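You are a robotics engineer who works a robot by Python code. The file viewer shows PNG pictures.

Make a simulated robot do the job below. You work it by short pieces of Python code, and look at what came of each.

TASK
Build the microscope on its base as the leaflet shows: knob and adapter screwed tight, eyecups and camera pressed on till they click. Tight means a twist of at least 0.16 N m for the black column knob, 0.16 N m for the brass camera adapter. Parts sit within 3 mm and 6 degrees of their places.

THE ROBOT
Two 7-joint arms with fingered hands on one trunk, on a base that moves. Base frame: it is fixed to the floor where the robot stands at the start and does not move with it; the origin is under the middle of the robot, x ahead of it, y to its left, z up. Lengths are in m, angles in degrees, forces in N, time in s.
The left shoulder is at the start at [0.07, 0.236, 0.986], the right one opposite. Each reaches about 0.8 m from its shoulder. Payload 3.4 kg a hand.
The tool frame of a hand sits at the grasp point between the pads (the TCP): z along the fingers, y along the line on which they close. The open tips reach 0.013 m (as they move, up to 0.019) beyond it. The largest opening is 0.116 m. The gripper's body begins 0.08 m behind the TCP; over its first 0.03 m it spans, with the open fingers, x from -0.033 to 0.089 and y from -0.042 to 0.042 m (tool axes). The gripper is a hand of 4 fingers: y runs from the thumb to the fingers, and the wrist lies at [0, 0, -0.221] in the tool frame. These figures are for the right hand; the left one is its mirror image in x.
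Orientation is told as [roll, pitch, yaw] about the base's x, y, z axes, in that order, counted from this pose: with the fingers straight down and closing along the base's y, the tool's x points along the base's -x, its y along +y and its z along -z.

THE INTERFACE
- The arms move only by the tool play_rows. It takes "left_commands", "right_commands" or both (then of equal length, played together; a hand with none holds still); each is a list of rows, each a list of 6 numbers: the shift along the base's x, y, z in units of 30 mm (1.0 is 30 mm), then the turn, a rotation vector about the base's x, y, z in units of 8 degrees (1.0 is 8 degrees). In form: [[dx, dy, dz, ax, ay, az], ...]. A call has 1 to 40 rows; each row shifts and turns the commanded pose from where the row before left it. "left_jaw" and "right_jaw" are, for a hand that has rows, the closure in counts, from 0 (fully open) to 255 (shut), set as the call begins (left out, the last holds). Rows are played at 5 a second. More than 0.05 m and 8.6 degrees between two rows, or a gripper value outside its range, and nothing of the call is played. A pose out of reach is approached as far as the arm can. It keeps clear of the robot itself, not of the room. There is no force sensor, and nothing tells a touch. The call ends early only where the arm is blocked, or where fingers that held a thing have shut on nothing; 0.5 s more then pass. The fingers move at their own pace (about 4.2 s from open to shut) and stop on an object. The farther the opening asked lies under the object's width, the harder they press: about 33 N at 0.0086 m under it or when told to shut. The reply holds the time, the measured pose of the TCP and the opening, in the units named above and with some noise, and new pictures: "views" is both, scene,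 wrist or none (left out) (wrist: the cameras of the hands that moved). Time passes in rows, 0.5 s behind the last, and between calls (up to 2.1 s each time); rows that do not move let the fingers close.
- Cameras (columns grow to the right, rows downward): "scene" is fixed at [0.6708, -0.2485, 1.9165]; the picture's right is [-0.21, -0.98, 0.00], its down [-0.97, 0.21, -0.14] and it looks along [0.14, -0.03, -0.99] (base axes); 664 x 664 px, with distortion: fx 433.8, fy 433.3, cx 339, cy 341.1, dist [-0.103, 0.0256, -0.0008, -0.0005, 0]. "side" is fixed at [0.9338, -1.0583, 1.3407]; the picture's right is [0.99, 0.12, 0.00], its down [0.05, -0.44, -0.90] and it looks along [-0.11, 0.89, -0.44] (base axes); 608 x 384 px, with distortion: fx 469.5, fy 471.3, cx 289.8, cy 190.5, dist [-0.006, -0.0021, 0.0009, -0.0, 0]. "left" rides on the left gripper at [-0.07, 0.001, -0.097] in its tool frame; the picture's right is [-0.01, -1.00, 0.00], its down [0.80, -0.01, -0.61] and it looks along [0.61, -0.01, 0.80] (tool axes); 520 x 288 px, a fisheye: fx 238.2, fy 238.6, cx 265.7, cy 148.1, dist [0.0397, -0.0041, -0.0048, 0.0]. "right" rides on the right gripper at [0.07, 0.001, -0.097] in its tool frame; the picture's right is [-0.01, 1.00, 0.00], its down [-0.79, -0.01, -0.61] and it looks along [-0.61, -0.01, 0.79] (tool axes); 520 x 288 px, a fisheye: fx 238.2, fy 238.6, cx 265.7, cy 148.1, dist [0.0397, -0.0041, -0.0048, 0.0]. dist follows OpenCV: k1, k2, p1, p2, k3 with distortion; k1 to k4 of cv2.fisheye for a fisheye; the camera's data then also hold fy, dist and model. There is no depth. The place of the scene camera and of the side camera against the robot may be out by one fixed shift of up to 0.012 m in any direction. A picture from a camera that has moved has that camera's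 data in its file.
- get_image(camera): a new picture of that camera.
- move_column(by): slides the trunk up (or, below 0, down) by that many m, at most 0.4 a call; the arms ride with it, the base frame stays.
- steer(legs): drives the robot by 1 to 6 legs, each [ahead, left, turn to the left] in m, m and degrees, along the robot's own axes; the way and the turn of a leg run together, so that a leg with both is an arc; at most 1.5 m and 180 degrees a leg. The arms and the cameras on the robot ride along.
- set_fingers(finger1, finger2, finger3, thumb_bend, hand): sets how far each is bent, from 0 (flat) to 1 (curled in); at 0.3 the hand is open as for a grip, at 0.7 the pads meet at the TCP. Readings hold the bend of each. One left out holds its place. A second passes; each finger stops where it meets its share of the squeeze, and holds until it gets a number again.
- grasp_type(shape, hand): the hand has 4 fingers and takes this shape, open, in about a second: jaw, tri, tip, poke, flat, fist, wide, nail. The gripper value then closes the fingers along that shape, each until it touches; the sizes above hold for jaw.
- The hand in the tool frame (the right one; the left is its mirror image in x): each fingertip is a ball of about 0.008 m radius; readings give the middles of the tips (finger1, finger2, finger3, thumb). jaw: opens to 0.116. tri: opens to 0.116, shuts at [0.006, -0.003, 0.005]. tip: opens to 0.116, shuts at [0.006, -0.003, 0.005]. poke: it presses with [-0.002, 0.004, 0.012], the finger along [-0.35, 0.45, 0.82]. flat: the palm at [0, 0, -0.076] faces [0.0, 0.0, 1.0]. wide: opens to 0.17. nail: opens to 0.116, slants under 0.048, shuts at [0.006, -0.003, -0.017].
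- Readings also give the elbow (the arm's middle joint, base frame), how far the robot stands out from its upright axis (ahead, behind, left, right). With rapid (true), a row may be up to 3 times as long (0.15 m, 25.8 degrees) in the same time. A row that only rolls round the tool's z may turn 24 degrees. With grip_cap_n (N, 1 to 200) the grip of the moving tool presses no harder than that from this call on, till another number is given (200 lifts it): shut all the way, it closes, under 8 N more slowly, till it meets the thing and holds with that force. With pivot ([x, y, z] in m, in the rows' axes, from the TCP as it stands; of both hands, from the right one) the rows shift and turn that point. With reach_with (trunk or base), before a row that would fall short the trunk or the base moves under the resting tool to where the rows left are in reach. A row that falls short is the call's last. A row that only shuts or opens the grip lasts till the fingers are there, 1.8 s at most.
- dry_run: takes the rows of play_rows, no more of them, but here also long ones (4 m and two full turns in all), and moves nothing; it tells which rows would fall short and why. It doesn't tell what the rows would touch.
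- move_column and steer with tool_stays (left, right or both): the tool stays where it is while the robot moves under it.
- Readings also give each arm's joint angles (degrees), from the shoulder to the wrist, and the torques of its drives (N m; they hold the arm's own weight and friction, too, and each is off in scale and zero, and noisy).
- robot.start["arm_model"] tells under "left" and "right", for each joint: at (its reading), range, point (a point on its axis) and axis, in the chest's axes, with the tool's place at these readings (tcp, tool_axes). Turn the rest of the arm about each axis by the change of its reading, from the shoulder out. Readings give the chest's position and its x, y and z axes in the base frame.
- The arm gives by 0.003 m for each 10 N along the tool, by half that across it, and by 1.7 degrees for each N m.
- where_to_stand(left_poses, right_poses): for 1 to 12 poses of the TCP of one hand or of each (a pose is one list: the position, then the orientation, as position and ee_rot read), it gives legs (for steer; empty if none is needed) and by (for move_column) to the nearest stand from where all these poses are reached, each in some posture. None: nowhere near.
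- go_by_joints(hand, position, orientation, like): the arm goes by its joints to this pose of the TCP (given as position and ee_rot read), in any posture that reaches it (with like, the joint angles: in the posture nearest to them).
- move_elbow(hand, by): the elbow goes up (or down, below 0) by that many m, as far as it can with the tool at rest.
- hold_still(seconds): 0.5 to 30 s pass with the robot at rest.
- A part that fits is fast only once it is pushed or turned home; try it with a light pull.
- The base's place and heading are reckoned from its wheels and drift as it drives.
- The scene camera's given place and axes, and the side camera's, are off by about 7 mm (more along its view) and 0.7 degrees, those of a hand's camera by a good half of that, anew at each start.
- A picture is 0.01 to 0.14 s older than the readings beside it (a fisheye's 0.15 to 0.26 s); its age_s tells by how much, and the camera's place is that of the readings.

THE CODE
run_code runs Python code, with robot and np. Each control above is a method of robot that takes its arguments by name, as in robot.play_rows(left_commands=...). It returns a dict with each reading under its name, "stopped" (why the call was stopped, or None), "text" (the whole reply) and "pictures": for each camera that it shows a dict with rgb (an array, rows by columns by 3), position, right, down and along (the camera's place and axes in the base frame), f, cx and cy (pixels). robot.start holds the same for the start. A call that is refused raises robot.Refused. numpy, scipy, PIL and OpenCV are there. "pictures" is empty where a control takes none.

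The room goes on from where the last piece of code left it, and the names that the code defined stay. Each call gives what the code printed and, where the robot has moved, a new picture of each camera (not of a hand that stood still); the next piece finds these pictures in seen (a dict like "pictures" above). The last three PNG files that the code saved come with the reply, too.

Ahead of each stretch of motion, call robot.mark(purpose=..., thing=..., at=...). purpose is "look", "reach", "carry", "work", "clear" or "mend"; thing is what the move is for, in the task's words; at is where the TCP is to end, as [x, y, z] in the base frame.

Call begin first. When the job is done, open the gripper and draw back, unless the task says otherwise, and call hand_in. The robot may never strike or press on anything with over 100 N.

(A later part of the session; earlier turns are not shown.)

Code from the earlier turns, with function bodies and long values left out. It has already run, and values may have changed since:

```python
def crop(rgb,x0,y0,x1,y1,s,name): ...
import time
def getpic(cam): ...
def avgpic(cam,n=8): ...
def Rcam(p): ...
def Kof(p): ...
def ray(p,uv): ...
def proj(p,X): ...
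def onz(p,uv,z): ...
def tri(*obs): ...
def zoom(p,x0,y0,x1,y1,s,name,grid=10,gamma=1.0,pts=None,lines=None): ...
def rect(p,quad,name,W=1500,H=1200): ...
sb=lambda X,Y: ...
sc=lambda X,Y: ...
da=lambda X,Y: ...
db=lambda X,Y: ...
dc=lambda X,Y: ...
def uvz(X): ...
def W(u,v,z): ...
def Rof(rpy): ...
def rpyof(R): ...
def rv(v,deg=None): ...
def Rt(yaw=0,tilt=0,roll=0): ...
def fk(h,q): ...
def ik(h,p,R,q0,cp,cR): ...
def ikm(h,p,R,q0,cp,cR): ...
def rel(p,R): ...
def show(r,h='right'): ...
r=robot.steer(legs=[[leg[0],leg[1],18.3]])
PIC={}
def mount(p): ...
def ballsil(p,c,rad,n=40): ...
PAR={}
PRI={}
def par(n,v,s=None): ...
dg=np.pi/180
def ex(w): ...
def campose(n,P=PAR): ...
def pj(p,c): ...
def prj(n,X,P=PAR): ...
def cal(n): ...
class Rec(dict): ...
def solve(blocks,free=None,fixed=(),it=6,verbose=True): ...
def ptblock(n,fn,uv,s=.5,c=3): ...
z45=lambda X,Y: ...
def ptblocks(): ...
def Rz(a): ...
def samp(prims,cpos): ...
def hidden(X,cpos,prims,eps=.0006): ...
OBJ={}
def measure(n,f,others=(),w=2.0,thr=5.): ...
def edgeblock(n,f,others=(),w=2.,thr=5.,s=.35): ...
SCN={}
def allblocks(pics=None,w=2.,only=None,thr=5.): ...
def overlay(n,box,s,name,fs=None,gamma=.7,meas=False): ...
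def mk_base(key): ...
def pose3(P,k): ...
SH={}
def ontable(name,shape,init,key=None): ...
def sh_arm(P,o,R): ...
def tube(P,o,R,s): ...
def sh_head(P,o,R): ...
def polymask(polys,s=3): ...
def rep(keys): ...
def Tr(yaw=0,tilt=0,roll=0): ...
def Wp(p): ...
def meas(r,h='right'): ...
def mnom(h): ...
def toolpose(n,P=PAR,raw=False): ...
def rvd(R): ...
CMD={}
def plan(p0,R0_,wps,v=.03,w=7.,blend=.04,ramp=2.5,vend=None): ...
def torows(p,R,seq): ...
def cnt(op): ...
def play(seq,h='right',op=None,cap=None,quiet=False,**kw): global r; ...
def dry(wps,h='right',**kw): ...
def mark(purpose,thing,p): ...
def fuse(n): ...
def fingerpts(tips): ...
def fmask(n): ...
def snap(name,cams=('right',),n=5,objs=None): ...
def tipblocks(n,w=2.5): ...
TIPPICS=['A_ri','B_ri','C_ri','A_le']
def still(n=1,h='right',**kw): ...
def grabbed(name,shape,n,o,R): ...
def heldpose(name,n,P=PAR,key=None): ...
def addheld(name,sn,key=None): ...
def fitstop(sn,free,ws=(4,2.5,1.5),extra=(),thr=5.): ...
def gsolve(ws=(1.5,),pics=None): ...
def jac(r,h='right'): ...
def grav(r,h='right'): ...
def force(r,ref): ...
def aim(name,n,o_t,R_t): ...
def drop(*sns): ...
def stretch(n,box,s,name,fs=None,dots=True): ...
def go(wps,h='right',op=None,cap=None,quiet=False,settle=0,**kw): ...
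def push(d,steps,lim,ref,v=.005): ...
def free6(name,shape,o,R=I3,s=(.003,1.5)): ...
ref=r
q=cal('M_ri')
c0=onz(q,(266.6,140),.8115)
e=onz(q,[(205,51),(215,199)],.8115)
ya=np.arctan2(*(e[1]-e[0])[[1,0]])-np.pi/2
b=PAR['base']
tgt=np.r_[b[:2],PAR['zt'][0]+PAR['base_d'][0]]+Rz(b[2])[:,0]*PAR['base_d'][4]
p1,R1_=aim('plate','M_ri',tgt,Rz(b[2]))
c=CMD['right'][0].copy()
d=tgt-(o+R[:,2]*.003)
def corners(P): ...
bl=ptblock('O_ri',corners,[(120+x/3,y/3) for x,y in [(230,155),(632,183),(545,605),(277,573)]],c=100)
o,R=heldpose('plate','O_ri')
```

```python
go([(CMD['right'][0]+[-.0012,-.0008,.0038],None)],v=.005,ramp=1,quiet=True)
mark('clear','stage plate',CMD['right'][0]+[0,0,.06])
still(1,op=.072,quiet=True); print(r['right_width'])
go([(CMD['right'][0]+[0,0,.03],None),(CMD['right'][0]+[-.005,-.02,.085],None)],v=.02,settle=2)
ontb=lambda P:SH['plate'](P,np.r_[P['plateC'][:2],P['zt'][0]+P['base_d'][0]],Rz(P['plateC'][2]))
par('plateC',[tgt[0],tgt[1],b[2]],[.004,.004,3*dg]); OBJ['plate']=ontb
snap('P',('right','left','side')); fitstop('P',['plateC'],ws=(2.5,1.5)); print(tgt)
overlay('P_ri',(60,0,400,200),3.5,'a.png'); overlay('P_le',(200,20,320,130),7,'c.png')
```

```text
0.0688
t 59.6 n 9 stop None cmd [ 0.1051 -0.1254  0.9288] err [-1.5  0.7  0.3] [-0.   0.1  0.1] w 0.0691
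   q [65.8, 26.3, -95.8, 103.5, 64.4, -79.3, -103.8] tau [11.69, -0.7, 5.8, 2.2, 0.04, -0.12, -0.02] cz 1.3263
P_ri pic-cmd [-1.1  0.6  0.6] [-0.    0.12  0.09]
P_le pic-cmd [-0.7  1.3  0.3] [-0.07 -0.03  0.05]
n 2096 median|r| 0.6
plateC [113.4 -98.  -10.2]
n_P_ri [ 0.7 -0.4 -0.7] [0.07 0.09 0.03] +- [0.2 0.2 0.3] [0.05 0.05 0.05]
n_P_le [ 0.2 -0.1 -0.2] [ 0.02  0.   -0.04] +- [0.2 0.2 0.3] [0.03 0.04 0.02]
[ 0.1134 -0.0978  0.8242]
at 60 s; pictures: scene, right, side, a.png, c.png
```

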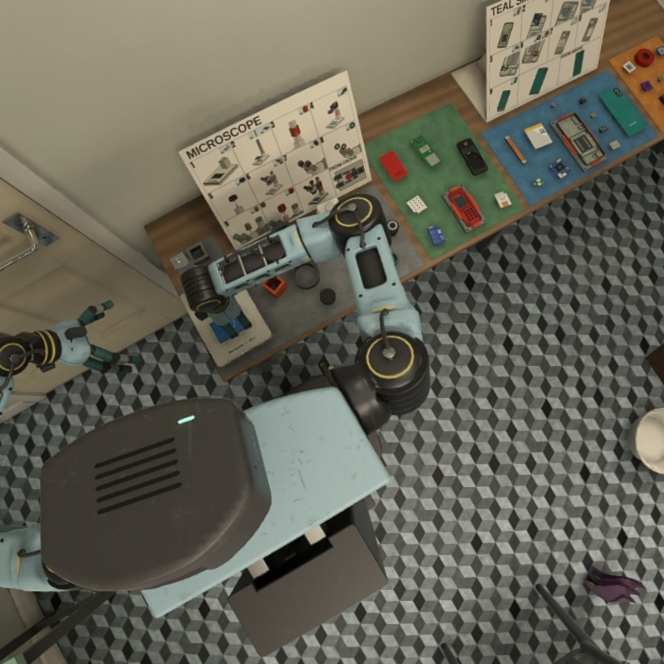

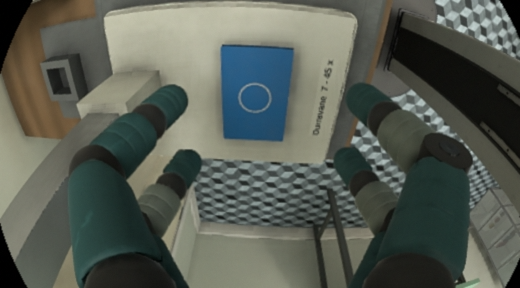

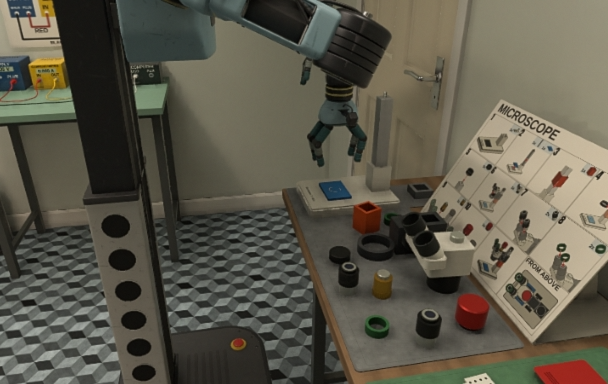

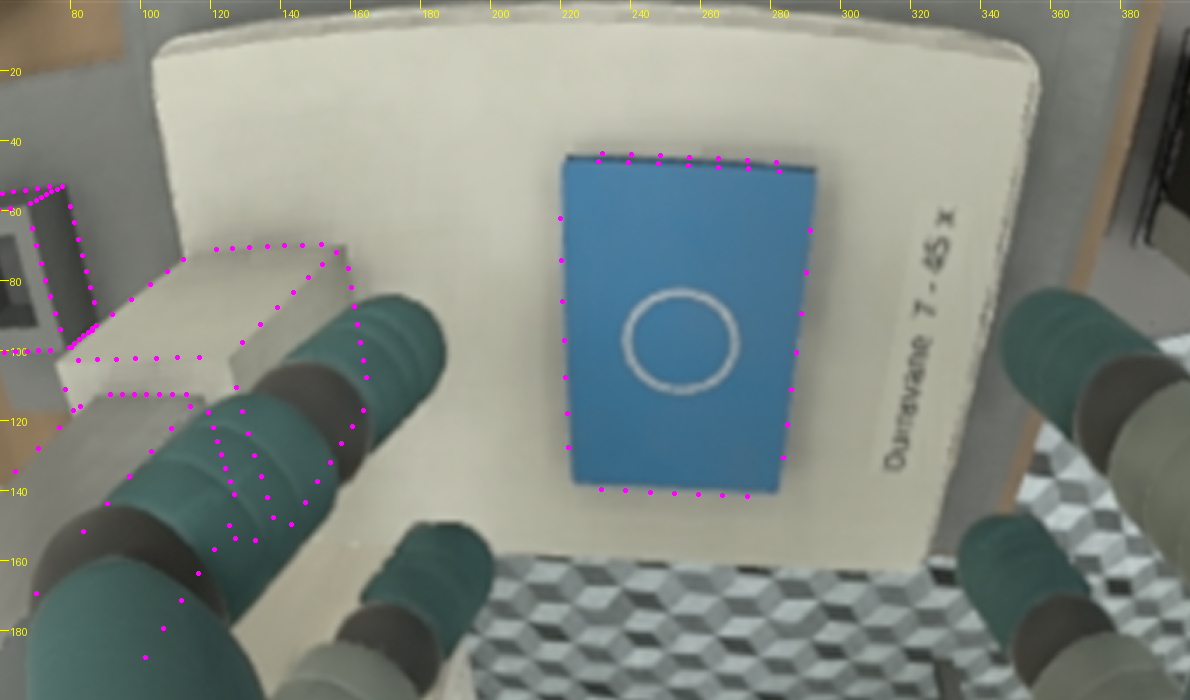

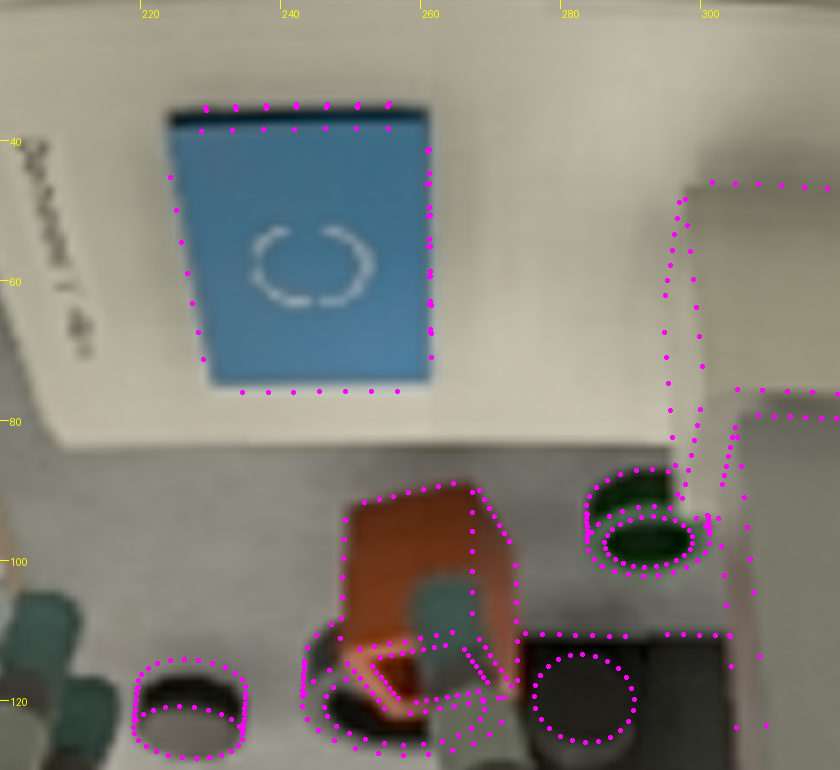

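```python
PAR['plateC']=np.r_[PAR['plateC'],-.002]; PRI['plateC']=(PAR['plateC'].copy(),np.array([.004,.004,3*dg,.003]))
ontb2=lambda P:SH['plate'](P,np.r_[P['plateC'][:2],P['zt'][0]+P['base_d'][0]+P['plateC'][3]],Rz(P['plateC'][2]))[0:1]
ontb3=lambda P:[ontb2(P)[0][:4]+('t',)]
OBJ['plate']=ontb3
b0=OBJ['base']; OBJ['base']=lambda P:[x for i,x in enumerate(b0(P)) if i!=2]
for n in ['P_ri','P_le','P_si']: SCN[n]=list(OBJ.values())
fitstop('P',['plateC'],ws=(1.5,))
yc=np.degrees(PAR['collar'][2]); Rc_=Tr(yc,45); e=Rz(yc*dg)[:,0]
pg=np.r_[PAR['collar'][:2],PAR['zt'][0]+.035]-Rc_[:,2]*.004
wp=[([.085,-.235,.95],Tr(50,22)),(pg-.025*e+[0,0,.06],Rc_)]
dry(wp+[(pg,None),(pg+[0,0,.1],None),([.17,-.13,1.11],Tr(0,45)),([.221,-.099,1.11],None),([.221,-.099,.925],None)])
mark('reach','collar',pg)
go(wp,op=.06,settle=2)
snap('Q',('right','side')); TIPPICS.append('Q_ri'); fitstop('Q',[],ws=(3,1.5))
overlay('Q_ri',(0,0,520,288),3,'a.png')
```

```text
n 2064 median|r| 0.59
plateC [113.4 -97.9 -12.1  -2.3]
n_P_ri [ 0.6 -0.4 -0.8] [0.08 0.09 0.04] +- [0.2 0.2 0.3] [0.05 0.05 0.05]
n_P_le [ 0.2 -0.1 -0.3] [ 0.01 -0.01 -0.05] +- [0.2 0.2 0.3] [0.03 0.04 0.03]
every row is in reach
right fingertips at the last pose, as now bent (base frame): [[0.999, 0.044, 0.909], [1.025, 0.052, 0.936], [1.052, -0.031, 0.936], [1.027, -0.04, 0.909]]
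t 62.9 n 16 stop None cmd [ 0.1139 -0.2568  0.9013] err [-0.5 -0.   0.3] [-0.   0.1  0.2] w 0.0595
   q [27.3, 65.9, -83.6, 125.1, -12.8, -44.7, -10.9] tau [5.1, 4.61, 3.68, 3.81, -0.43, 0.18, 0.02] cz 1.3258
Q_ri pic-cmd [-1.2  0.2  0.3] [0.01 0.13 0.23]
n 1289 median|r| 0.52
n_Q_ri [0.5 0.1 0.7] [-0.06 -0.02  0.16] +- [0.1 0.1 0.1] [0.03 0.04 0.03]
at 63 s; pictures: scene, right, side, a.png
```

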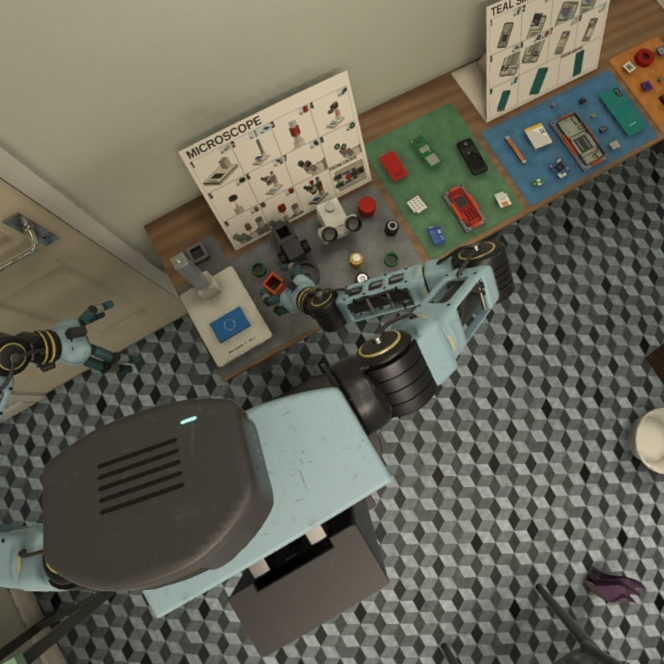

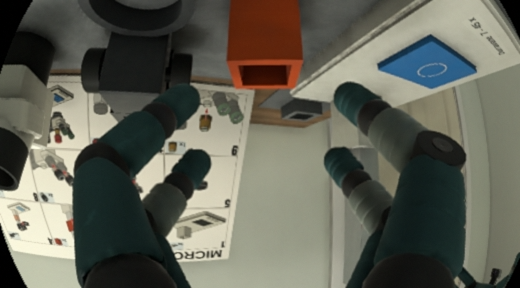

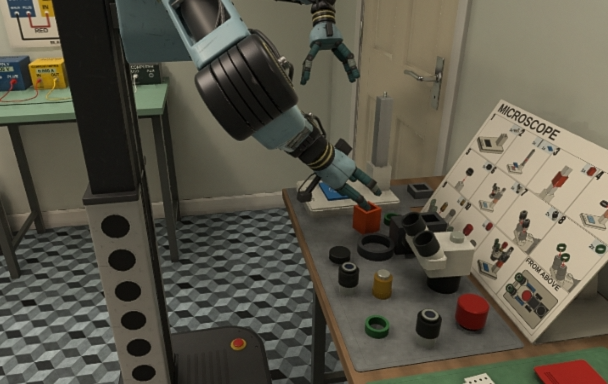

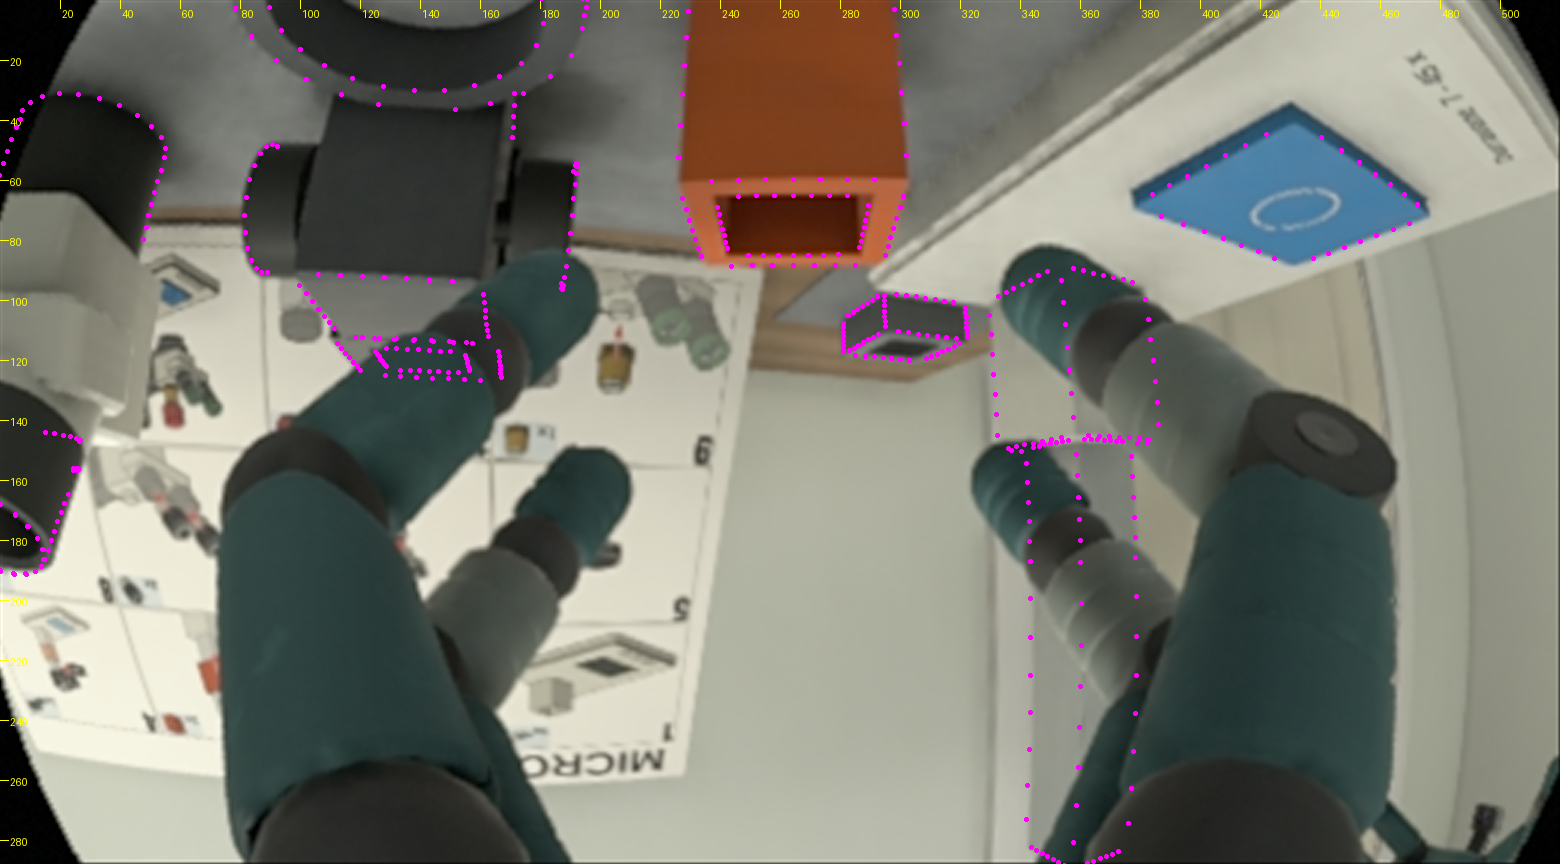

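```python
t0=time.time(); gsolve((1.8,1.5)); print(time.time()-t0); rep(['m_right','m_left','base','base_d','zt','w_col','col_d','collar','collar_d','n_Q_ri','arm','arm_d','head','head_d'])
def bias(n):
    t,Rl=toolpose(n); c=PIC[n]['cmd']; return t-c[0], Rl@c[1].T
for n in ['C_ri','I_ri','K_ri','L_ri','P_ri','Q_ri']: print(n,(bias(n)[0]*1000).round(1),rvd(bias(n)[1]).round(2))
def want(n,p,R):
    d,D=bias(n); return np.array(p)-d, D.T@R
yc=np.degrees(PAR['collar'][2]); Rc_=Tr(yc,45)
pg=np.r_[PAR['collar'][:2],PAR['zt'][0]+.0345]-Rc_[:,2]*.004
p1,R1_=want('Q_ri',pg,Rc_)
go([(p1+[0,0,.03]-.004*e,R1_),(p1,None)],op=.054,v=.014,blend=.02); ref=r
still(1,op=0,cap=22); print(r['right_fingertips'],force(r,ref))
snap('R',('right',),n=3); drop('R'); overlay('R_ri',(120,0,400,240),3,'a.png',fs=[OBJ['collar']])
```

```text
n 15382 median|r| 0.53
n 15190 median|r| 0.52
4.3940277099609375
m_right [-1.3  0.9  8.4] [-0.18  0.24  0.16] +- [0.1 0.1 0.2] [0.04 0.05 0.04]
m_left [ 4.1  4.  -0.5] [-0.19  0.15  0.11] +- [0.3 0.2 0.4] [0.04 0.06 0.05]
base [223.4 -98.6  -7.9]
base_d [  20.8   83.9   23.1   14.8 -110.3   28.6   44.6  -82.5  105.    80. ]
zt [803.2]
w_col [222.9 -98.4 824.9] [ 0.1   0.12 -0.53] +- [0.3 0.4 0.4] [0.13 0.1  0.3 ]
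col_d [ 14.8 225.6   3.   12. ]
collar [ 139.8 -247.4  343.2]
collar_d [21.1 15.  54.1]
n_Q_ri [0.3 0.3 0.6] [-0.08  0.04  0.14] +- [0.2 0.2 0.2] [0.04 0.05 0.04]
arm [ 238.4 -336.2  -36.8]
arm_d [  24.7   14.2   63.8  -49.6   25.6   22.1   63.1 -110.1   36.8   28.9   19.1   17.2   36.7   41.5]
head [ 207.6 -461.4 -103.9]
head_d [ 28.1  35.   94.5  35.   25.   12.2  12.  103.9 -61.9  31.9 123.2 612.7  15.5  15.3]
C_ri [ 0.2  1.1 -0. ] [-0.01  0.02 -0.12]
I_ri [ 0.1 -0.  -0.8] [-0.04  0.2  -0.14]
K_ri [-0.7  0.3  0.2] [0.04 0.2  0.05]
L_ri [-0.8  0.1  0.3] [-0.21  0.12  0.03]
P_ri [-0.8  0.5 -0.1] [0.04 0.19 0.11]
Q_ri [-1.   0.7  0.8] [-0.08  0.16  0.37]
t 64.7 n 7 stop None cmd [ 0.1381 -0.2491  0.8397] err [ 0.   0.6 -0.3] [0.3 0.1 0.2] w 0.0536
   q [24.8, 55.4, -82.7, 108.6, -18.0, -38.8, -7.5] tau [5.95, 3.66, 3.69, 3.67, -0.3, 0.11, 0.0] cz 1.3258
t 66.2 n 1 stop None cmd [ 0.1381 -0.2491  0.8397] err [-0.   0.5 -0.4] [0.3 0.1 0.2] w 0.0383
   q [24.8, 55.4, -82.7, 108.6, -17.9, -38.8, -7.5] tau [6.17, 3.92, 3.8, 4.02, -0.43, 0.07, 0.0] cz 1.3258
[[0.0191, 0.0265, 0.005], [-0.019, 0.0271, 0.0035], [-0.0182, -0.0248, 0.0037], [0.0191, -0.025, 0.0032]] [-1.21 -0.74  2.09  0.01 -0.07 -0.01]
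R_ri pic-cmd [-0.1  0.7 -0.2] [0.24 0.1  0.13]
at 66 s; pictures: scene, right, side, a.png
```

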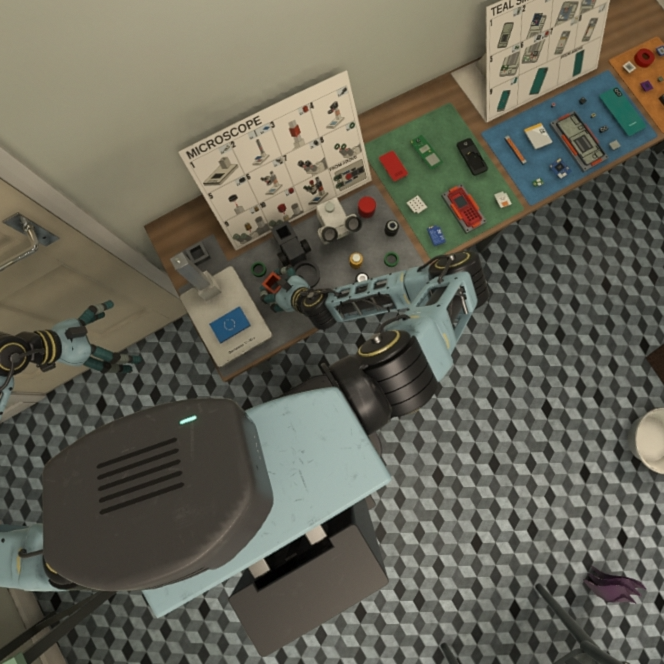

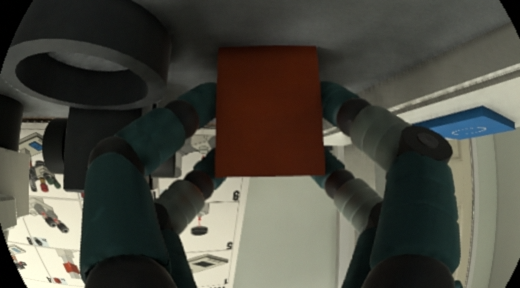

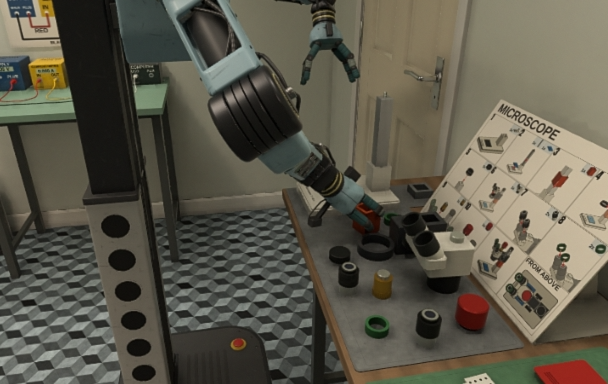

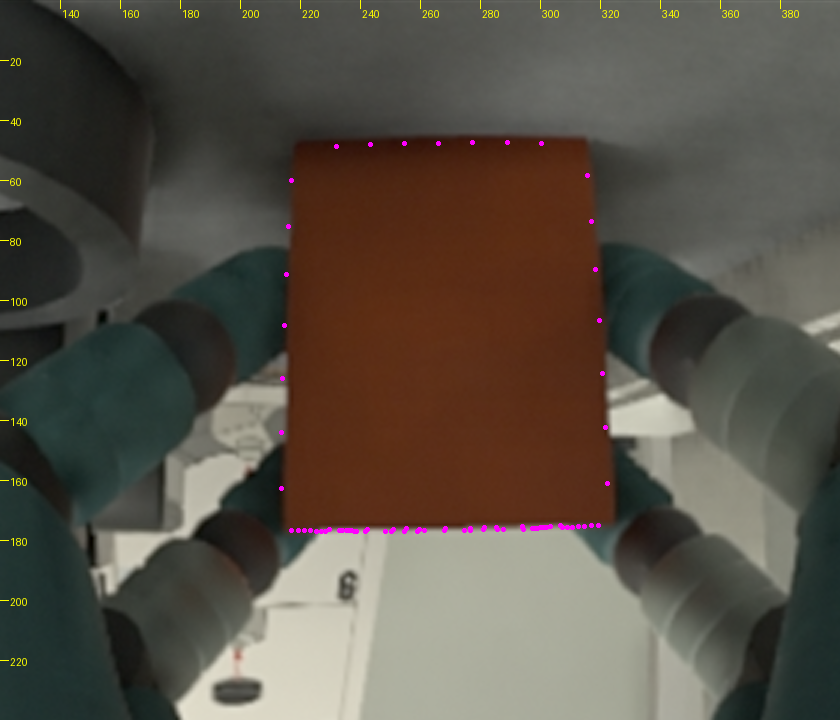

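```python
grabbed('collar','collar','R_ri',*pose3(PAR,'collar'))
def colpose(z):
    w=PAR['w_col']; R=ex(w[3:]); return w[:3]+R[:,2]*(z-w[2]),R
zc=PAR['w_col'][2]+PAR['col_d'][1]
p1,R1_=aim('collar','R_ri',*colpose(zc+.006)); c=CMD['right'][0].copy()
mark('carry','collar',aim('collar','R_ri',*colpose(.887))[0])
go([(c+[0,0,.08],None,.02),(p1+[-.06,-.05,.03],R1_),(p1+[0,0,.032],None,.02),(p1,None,.01)],blend=.02,settle=3); ref=r
snap('S',('right','left','side','scene')); addheld('collar','S'); fitstop('S',['h_collar'],ws=(3,2,1.5))
def report(name,n,o_t,R_t):
    o,R=heldpose(name,n); print('offset in target frame',(R_t.T@(o-o_t)*1000).round(1),'rot',rvd(R_t.T@R).round(2))
report('collar','S_ri',*colpose(zc))
stretch('S_ri',(170,0,370,200),4.5,'a.png'); stretch('S_le',(280,150,380,270),7,'b.png'); stretch('S_si',(355,55,415,125),10,'c.png')
```

```text
t 71.5 n 23 stop None cmd [ 0.2215 -0.0999  1.0931] err [-0.7 -0.1 -0.9] [-0.  -0.1  0.3] w 0.0378
   q [53.8, 21.0, -72.0, 116.3, 14.8, -98.3, -15.2] tau [11.32, -0.88, 5.77, 3.52, -0.57, 0.24, -0.02] cz 1.3259
S_ri pic-cmd [-0.6 -0.3 -0. ] [-0.08 -0.07  0.27]
S_le pic-cmd [-0.6  1.   0.4] [-0.14 -0.04  0.03]
n 2811 median|r| 0.6
h_collar [25.   0.5 26.8] [0.47 0.61 0.22] +- [0.2 0.2 0.2] [0.41 0.16 0.36]
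n_S_ri [ 0.7  0.2 -0. ] [-0.01 -0.01  0.01] +- [0.2 0.2 0.2] [0.07 0.07 0.07]
n_S_le [ 0.1  0.2 -0.1] [0.1  0.03 0.01] +- [0.2 0.2 0.2] [0.02 0.03 0.02]
offset in target frame [-0.3 -0.5  6. ] rot [-0.52  0.52 -0.34]
at 72 s; pictures: scene, right, side, a.png, b.png, c.png
```

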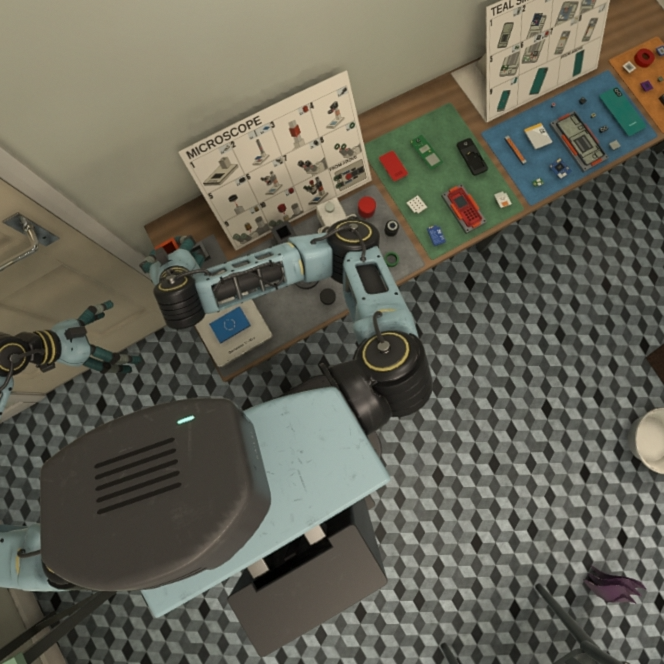

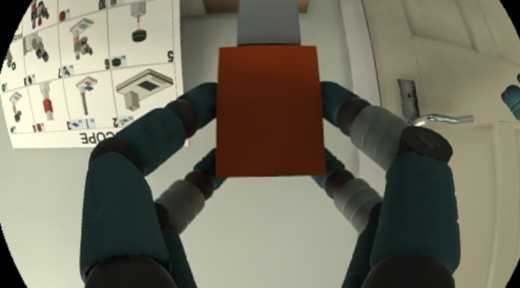

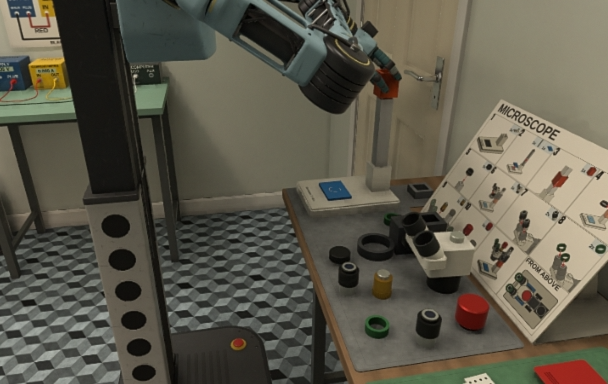

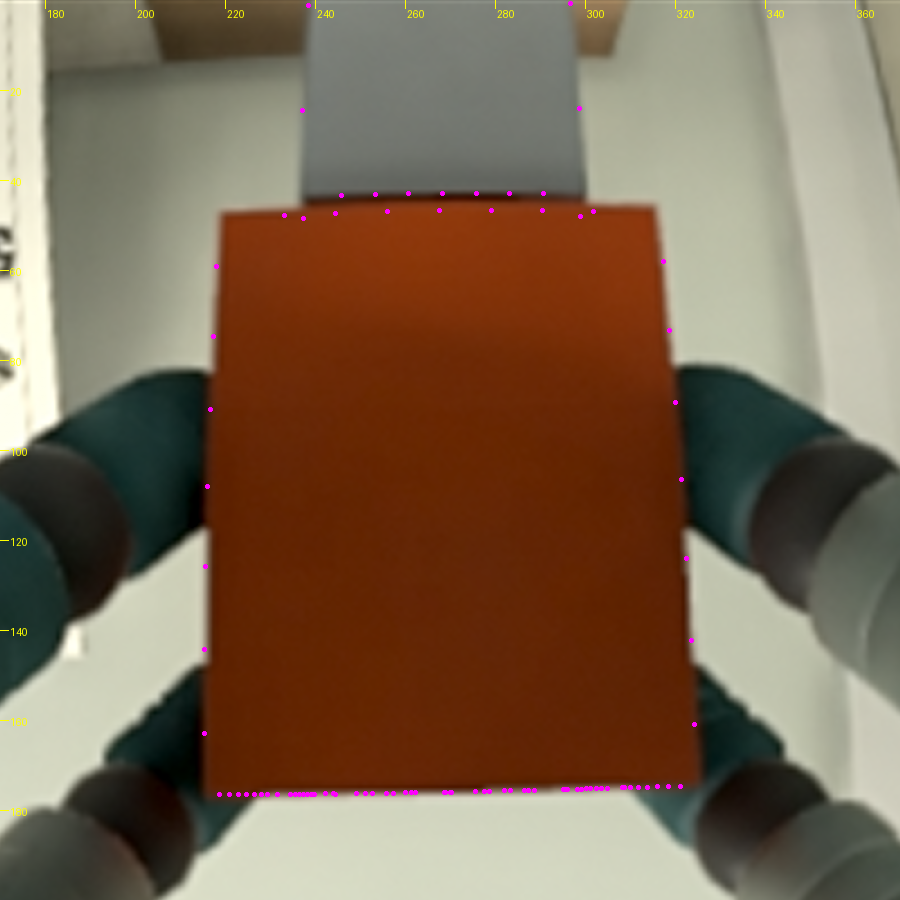

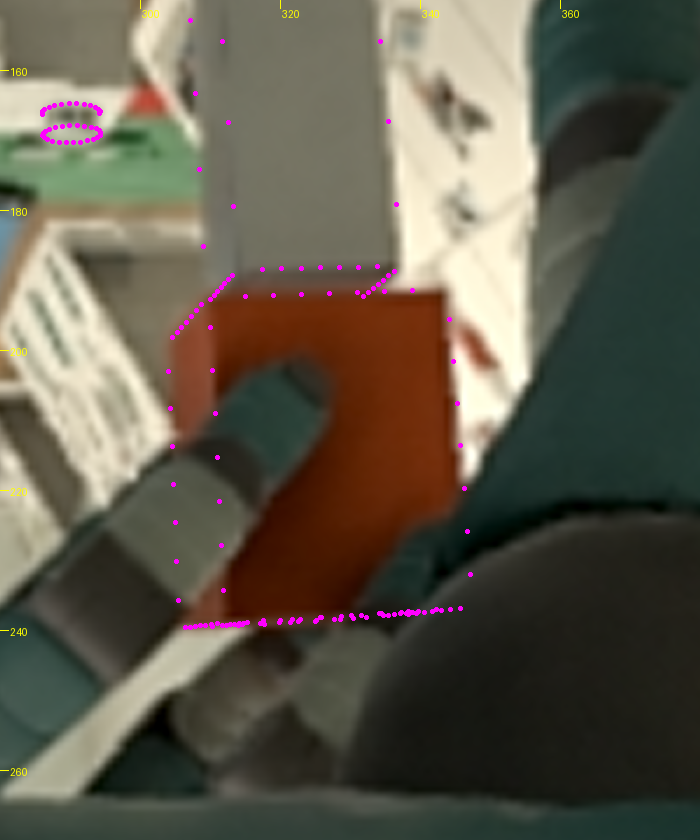

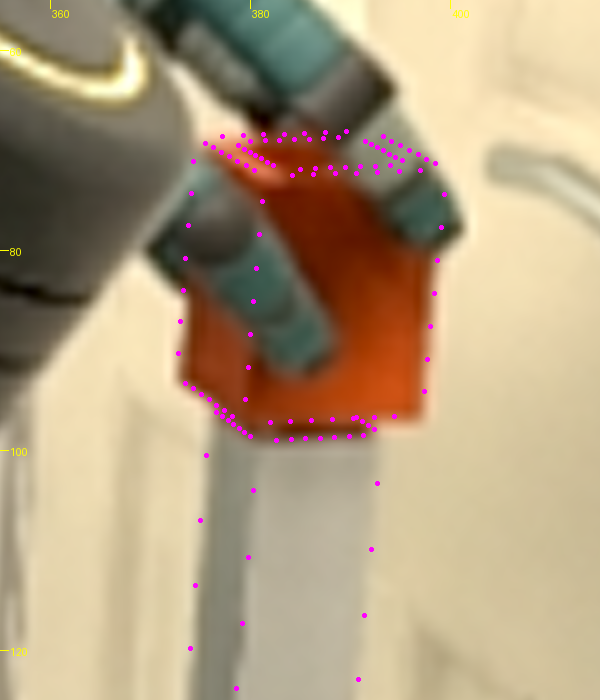

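```python
SH['col']=lambda P,o,R:(lambda d:[('box',o,R,(d[0],d[0],.004,d[1]/2),'s'),('box',o,R,(d[0],d[0],d[1]/2-.002,d[1]-.025),'s'),('box',o,R,(d[0],d[0],d[1]-.027,d[1]),'ts'),('cyl',o,R,(d[2],d[1],d[1]+d[3]),'')])(P['col_d'])
fitstop('S',['h_collar','w_col'],ws=(1.5,1.5)); zc=PAR['w_col'][2]+PAR['col_d'][1]; report('collar','S_ri',*colpose(zc))
p1,R1_=aim('collar','S_ri',*colpose(zc+.004))
go([(p1,R1_),(p1-[0,0,.009],None)],v=.003,blend=.001); F=force(r,ref); print(F)
if F[2]>-4:
    go([(CMD['right'][0]+[0,0,-.015],None)],v=.006); F=force(r,ref); print(F,r['right_fingertips'])
```

```text
n 2841 median|r| 0.59
n 2825 median|r| 0.59
h_collar [24.9  0.6 26.8] [ 0.24  0.64 -0.03] +- [0.2 0.2 0.2] [0.42 0.16 0.37]
w_col [222.8 -99.7 824.7] [-0.16  0.13 -1.18] +- [0.4 0.8 0.2] [0.23 0.14 0.51]
n_S_ri [ 0.6  0.1 -0.2] [-0.02  0.    0.  ] +- [0.3 0.2 0.2] [0.07 0.07 0.07]
n_S_le [-0.   0.1 -0.4] [0.09 0.01 0.01] +- [0.2 0.2 0.3] [0.02 0.04 0.02]
offset in target frame [-0.2 -0.4  6. ] rot [-0.28  0.55  0.65]
t 73.0 n 6 stop None cmd [ 0.2214 -0.0996  1.082 ] err [-0.7 -1.4 -0.8] [0.1 0.3 0.4] w 0.0381
   q [52.7, 21.1, -73.0, 115.7, 13.1, -97.1, -14.0] tau [10.45, -1.19, 5.35, 3.13, -0.67, 0.17, 0.03] cz 1.3259
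[ 0.35  0.76 -1.6  -0.07 -0.18 -0.14]
t 74.3 n 5 stop None cmd [ 0.2214 -0.0996  1.067 ] err [-0.7 -1.7 -0.7] [0.1 0.3 0.4] w 0.0381
   q [51.4, 21.6, -74.2, 114.8, 11.5, -95.2, -13.3] tau [10.27, -0.67, 5.04, 3.7, -0.68, 0.14, 0.04] cz 1.3259
[-0.78  0.14 -1.64  0.07 -0.33 -0.  ] [[0.0193, 0.0252, 0.0038], [-0.019, 0.0271, 0.0035], [-0.0182, -0.0248, 0.0037], [0.0175, -0.0258, 0.004]]
at 74 s; pictures: scene, right, side
```

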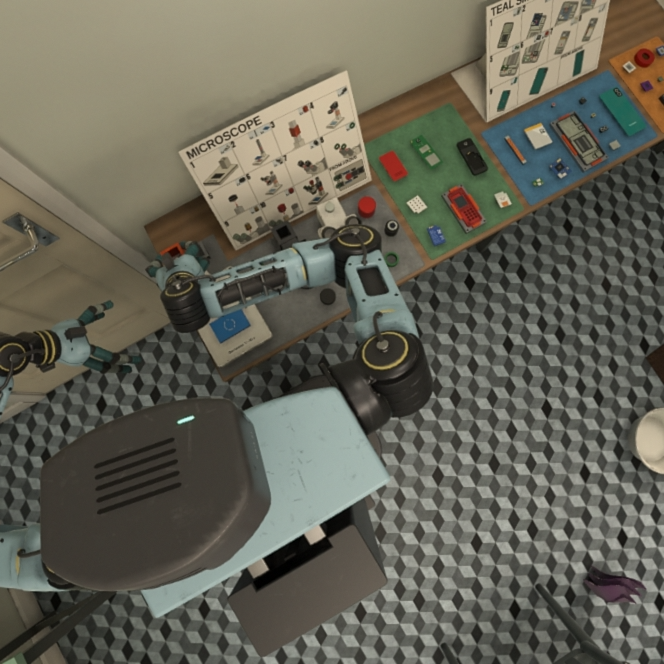

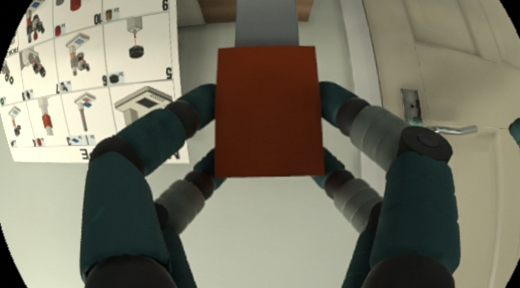

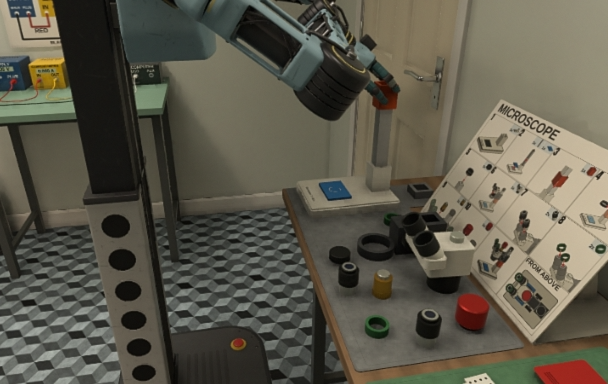

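```python
drop('S')
go([(CMD['right'][0]+[0,.0008,-.02],None),(CMD['right'][0]+[0,.0008,-.07],None)],v=.014,blend=.01); F=force(r,ref); print(F)
if F[2]>-6:
    go([(CMD['right'][0]+[0,0,-.068],None)],v=.014); F=force(r,ref); print(F)
    if F[2]>-6: ref=r; push([0,0,-1],[.008,.003],5,ref)
print(r['right_fingertips'])
snap('T',('right','left'),n=3); addheld('collar','T'); fitstop('T',['h_collar']); report('collar','T_ri',*colpose(PAR['zt'][0]+PAR['base_d'][1]))
stretch('T_le',(270,40,370,200),6,'b.png'); drop('T')
```

```text
t 76.0 n 7 stop None cmd [ 0.2214 -0.0988  0.997 ] err [-0.4 -0.6 -0.3] [0.  0.3 0.4] w 0.0384
   q [47.0, 21.9, -80.2, 107.8, 5.2, -86.4, -8.9] tau [9.97, -1.14, 5.2, 3.92, -0.6, 0.17, -0.02] cz 1.3263
[ 0.49  1.81 -1.84  0.26 -0.08  0.27]
t 77.8 n 7 stop None cmd [ 0.2214 -0.0988  0.929 ] err [-1.1  0.   0.5] [0.1 0.4 0.4] w 0.0384
   q [42.2, 20.4, -83.9, 98.3, -1.1, -77.6, -5.0] tau [9.09, -0.91, 4.45, 4.3, -0.46, 0.01, 0.01] cz 1.3264
[ 0.58  1.87 -2.89  0.54 -0.18  0.51]
cmd [ 0.2214 -0.0988  0.921 ] err [-0.5  0.8  2.1] F [-0.27  2.52 -7.82 -0.17  0.14 -0.17] w 0.0378
[[0.0193, 0.0252, 0.0038], [-0.0185, 0.0258, 0.0038], [-0.0182, -0.0248, 0.0037], [0.0191, -0.0264, 0.0038]]
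T_ri pic-cmd [-0.4  0.4  2.6] [0.02 0.06 0.46]
T_le pic-cmd [-1.1  0.7  0.6] [-0.13 -0.1   0.04]
n 658 median|r| 0.72
h_collar [26.1  0.3 25.5] [ 0.22  2.19 -0.38] +- [0.3 0.3 0.2] [0.68 0.55 0.5 ]
n_T_ri [ 0.4 -0.4  0.3] [ 0.04 -0.02 -0.08] +- [0.2 0.1 0.2] [0.04 0.06 0.05]
n_T_le [ 0.  -0.1 -0.5] [ 0.08  0.01 -0.07] +- [0.2 0.3 0.3] [0.03 0.04 0.03]
offset in target frame [-1.5  1.1  0.4] rot [-0.08  1.66  0.38]
at 79 s; pictures: scene, right, side, b.png
```

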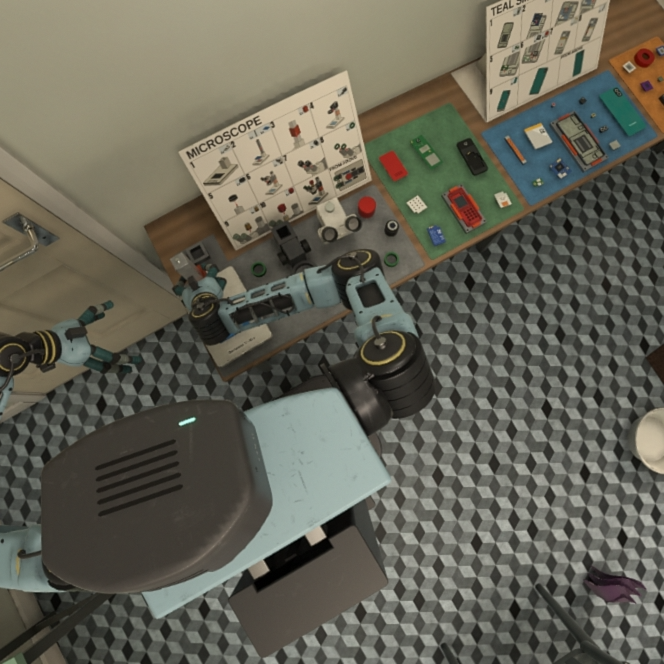

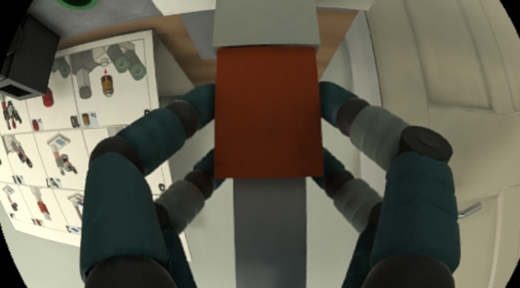

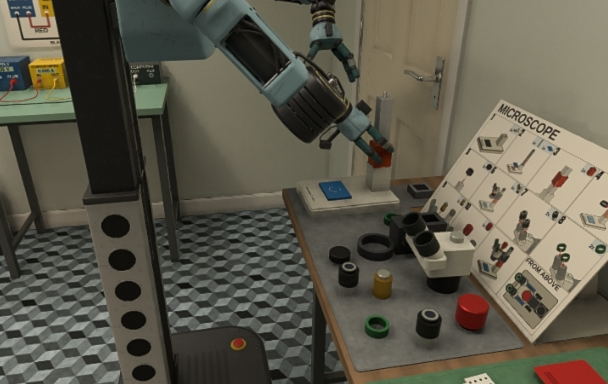

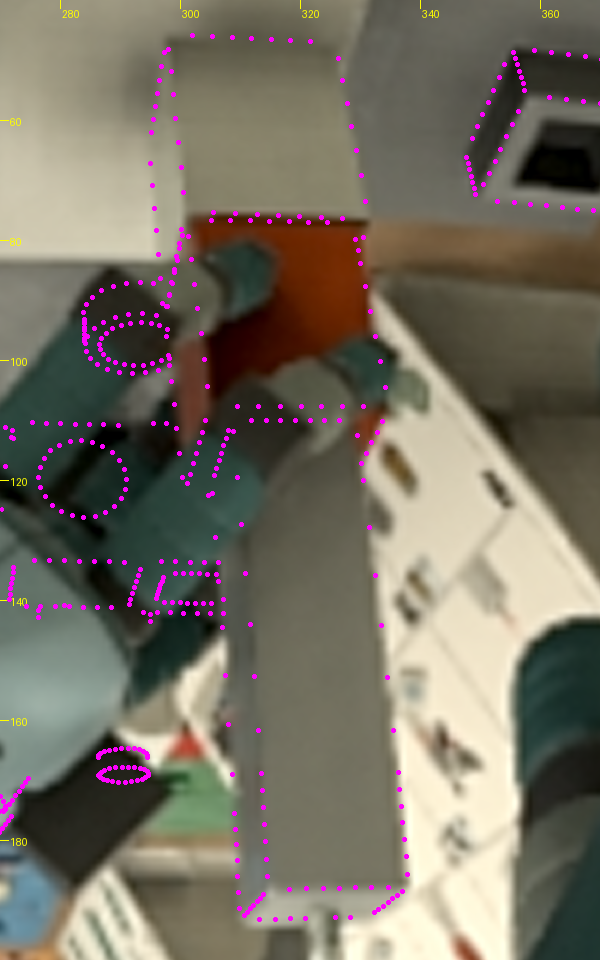

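```python
c=CMD['right'][0].copy()
mark('clear','collar',c+[-.075,0,.03])
go([(c+[0,-.0005,.003],None)],op=.07,settle=1,quiet=True); print(r['right_width'])
free6('collar','collar',*colpose(PAR['zt'][0]+PAR['base_d'][1]))
ya=np.degrees(PAR['arm'][2]); pg=np.r_[PAR['arm'][:2],PAR['zt'][0]+.055]
mark('reach','focus arm',pg)
go([(c+[-.085,0,.035],None,.022),([.16,-.27,.99],Tr(ya,15)),(pg+[0,0,.11],Tr(ya)),(pg+[0,0,.065],None)],blend=.03,settle=2)
snap('U',('right','left','side')); fitstop('U',['w_collar','w_col'],ws=(3,1.5))
overlay('U_ri',(0,0,520,288),3,'a.png'); stretch('U_le',(200,20,370,200),5,'b.png')
```

```text
0.0685
t 84.4 n 19 stop None cmd [ 0.2384 -0.3362  0.9232] err [-0.8 -0.9  0.6] [-0.1  0.1  0.2] w 0.0691
   q [51.3, 41.3, -64.9, 79.7, 62.6, -82.6, -55.3] tau [12.88, 2.21, 5.37, 2.39, -0.04, -0.1, 0.05] cz 1.3258
U_ri pic-cmd [-1.1 -1.6  0.1] [-0.07  0.08  0.24]
U_le pic-cmd [-0.3  0.8 -0.4] [ 0.02 -0.1   0.06]
n 2137 median|r| 0.6
w_collar [223.  -99.  887.7] [-0.48  0.21 -1.04] +- [0.3 0.6 0.3] [0.55 0.38 0.5 ]
w_col [ 223.6 -100.5  825.3] [-0.62 -0.17 -1.21] +- [0.8 1.6 0.4] [0.54 0.25 0.64]
n_U_ri [ 0.8  0.4 -1.4] [-0.   -0.02 -0.08] +- [0.2 0.1 0.1] [0.04 0.05 0.03]
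n_U_le [-0.2 -0.1  0.3] [-0.04  0.07 -0.02] +- [0.3 0.2 0.3] [0.03 0.04 0.02]
at 84 s; pictures: scene, right, side, a.png, b.png
```

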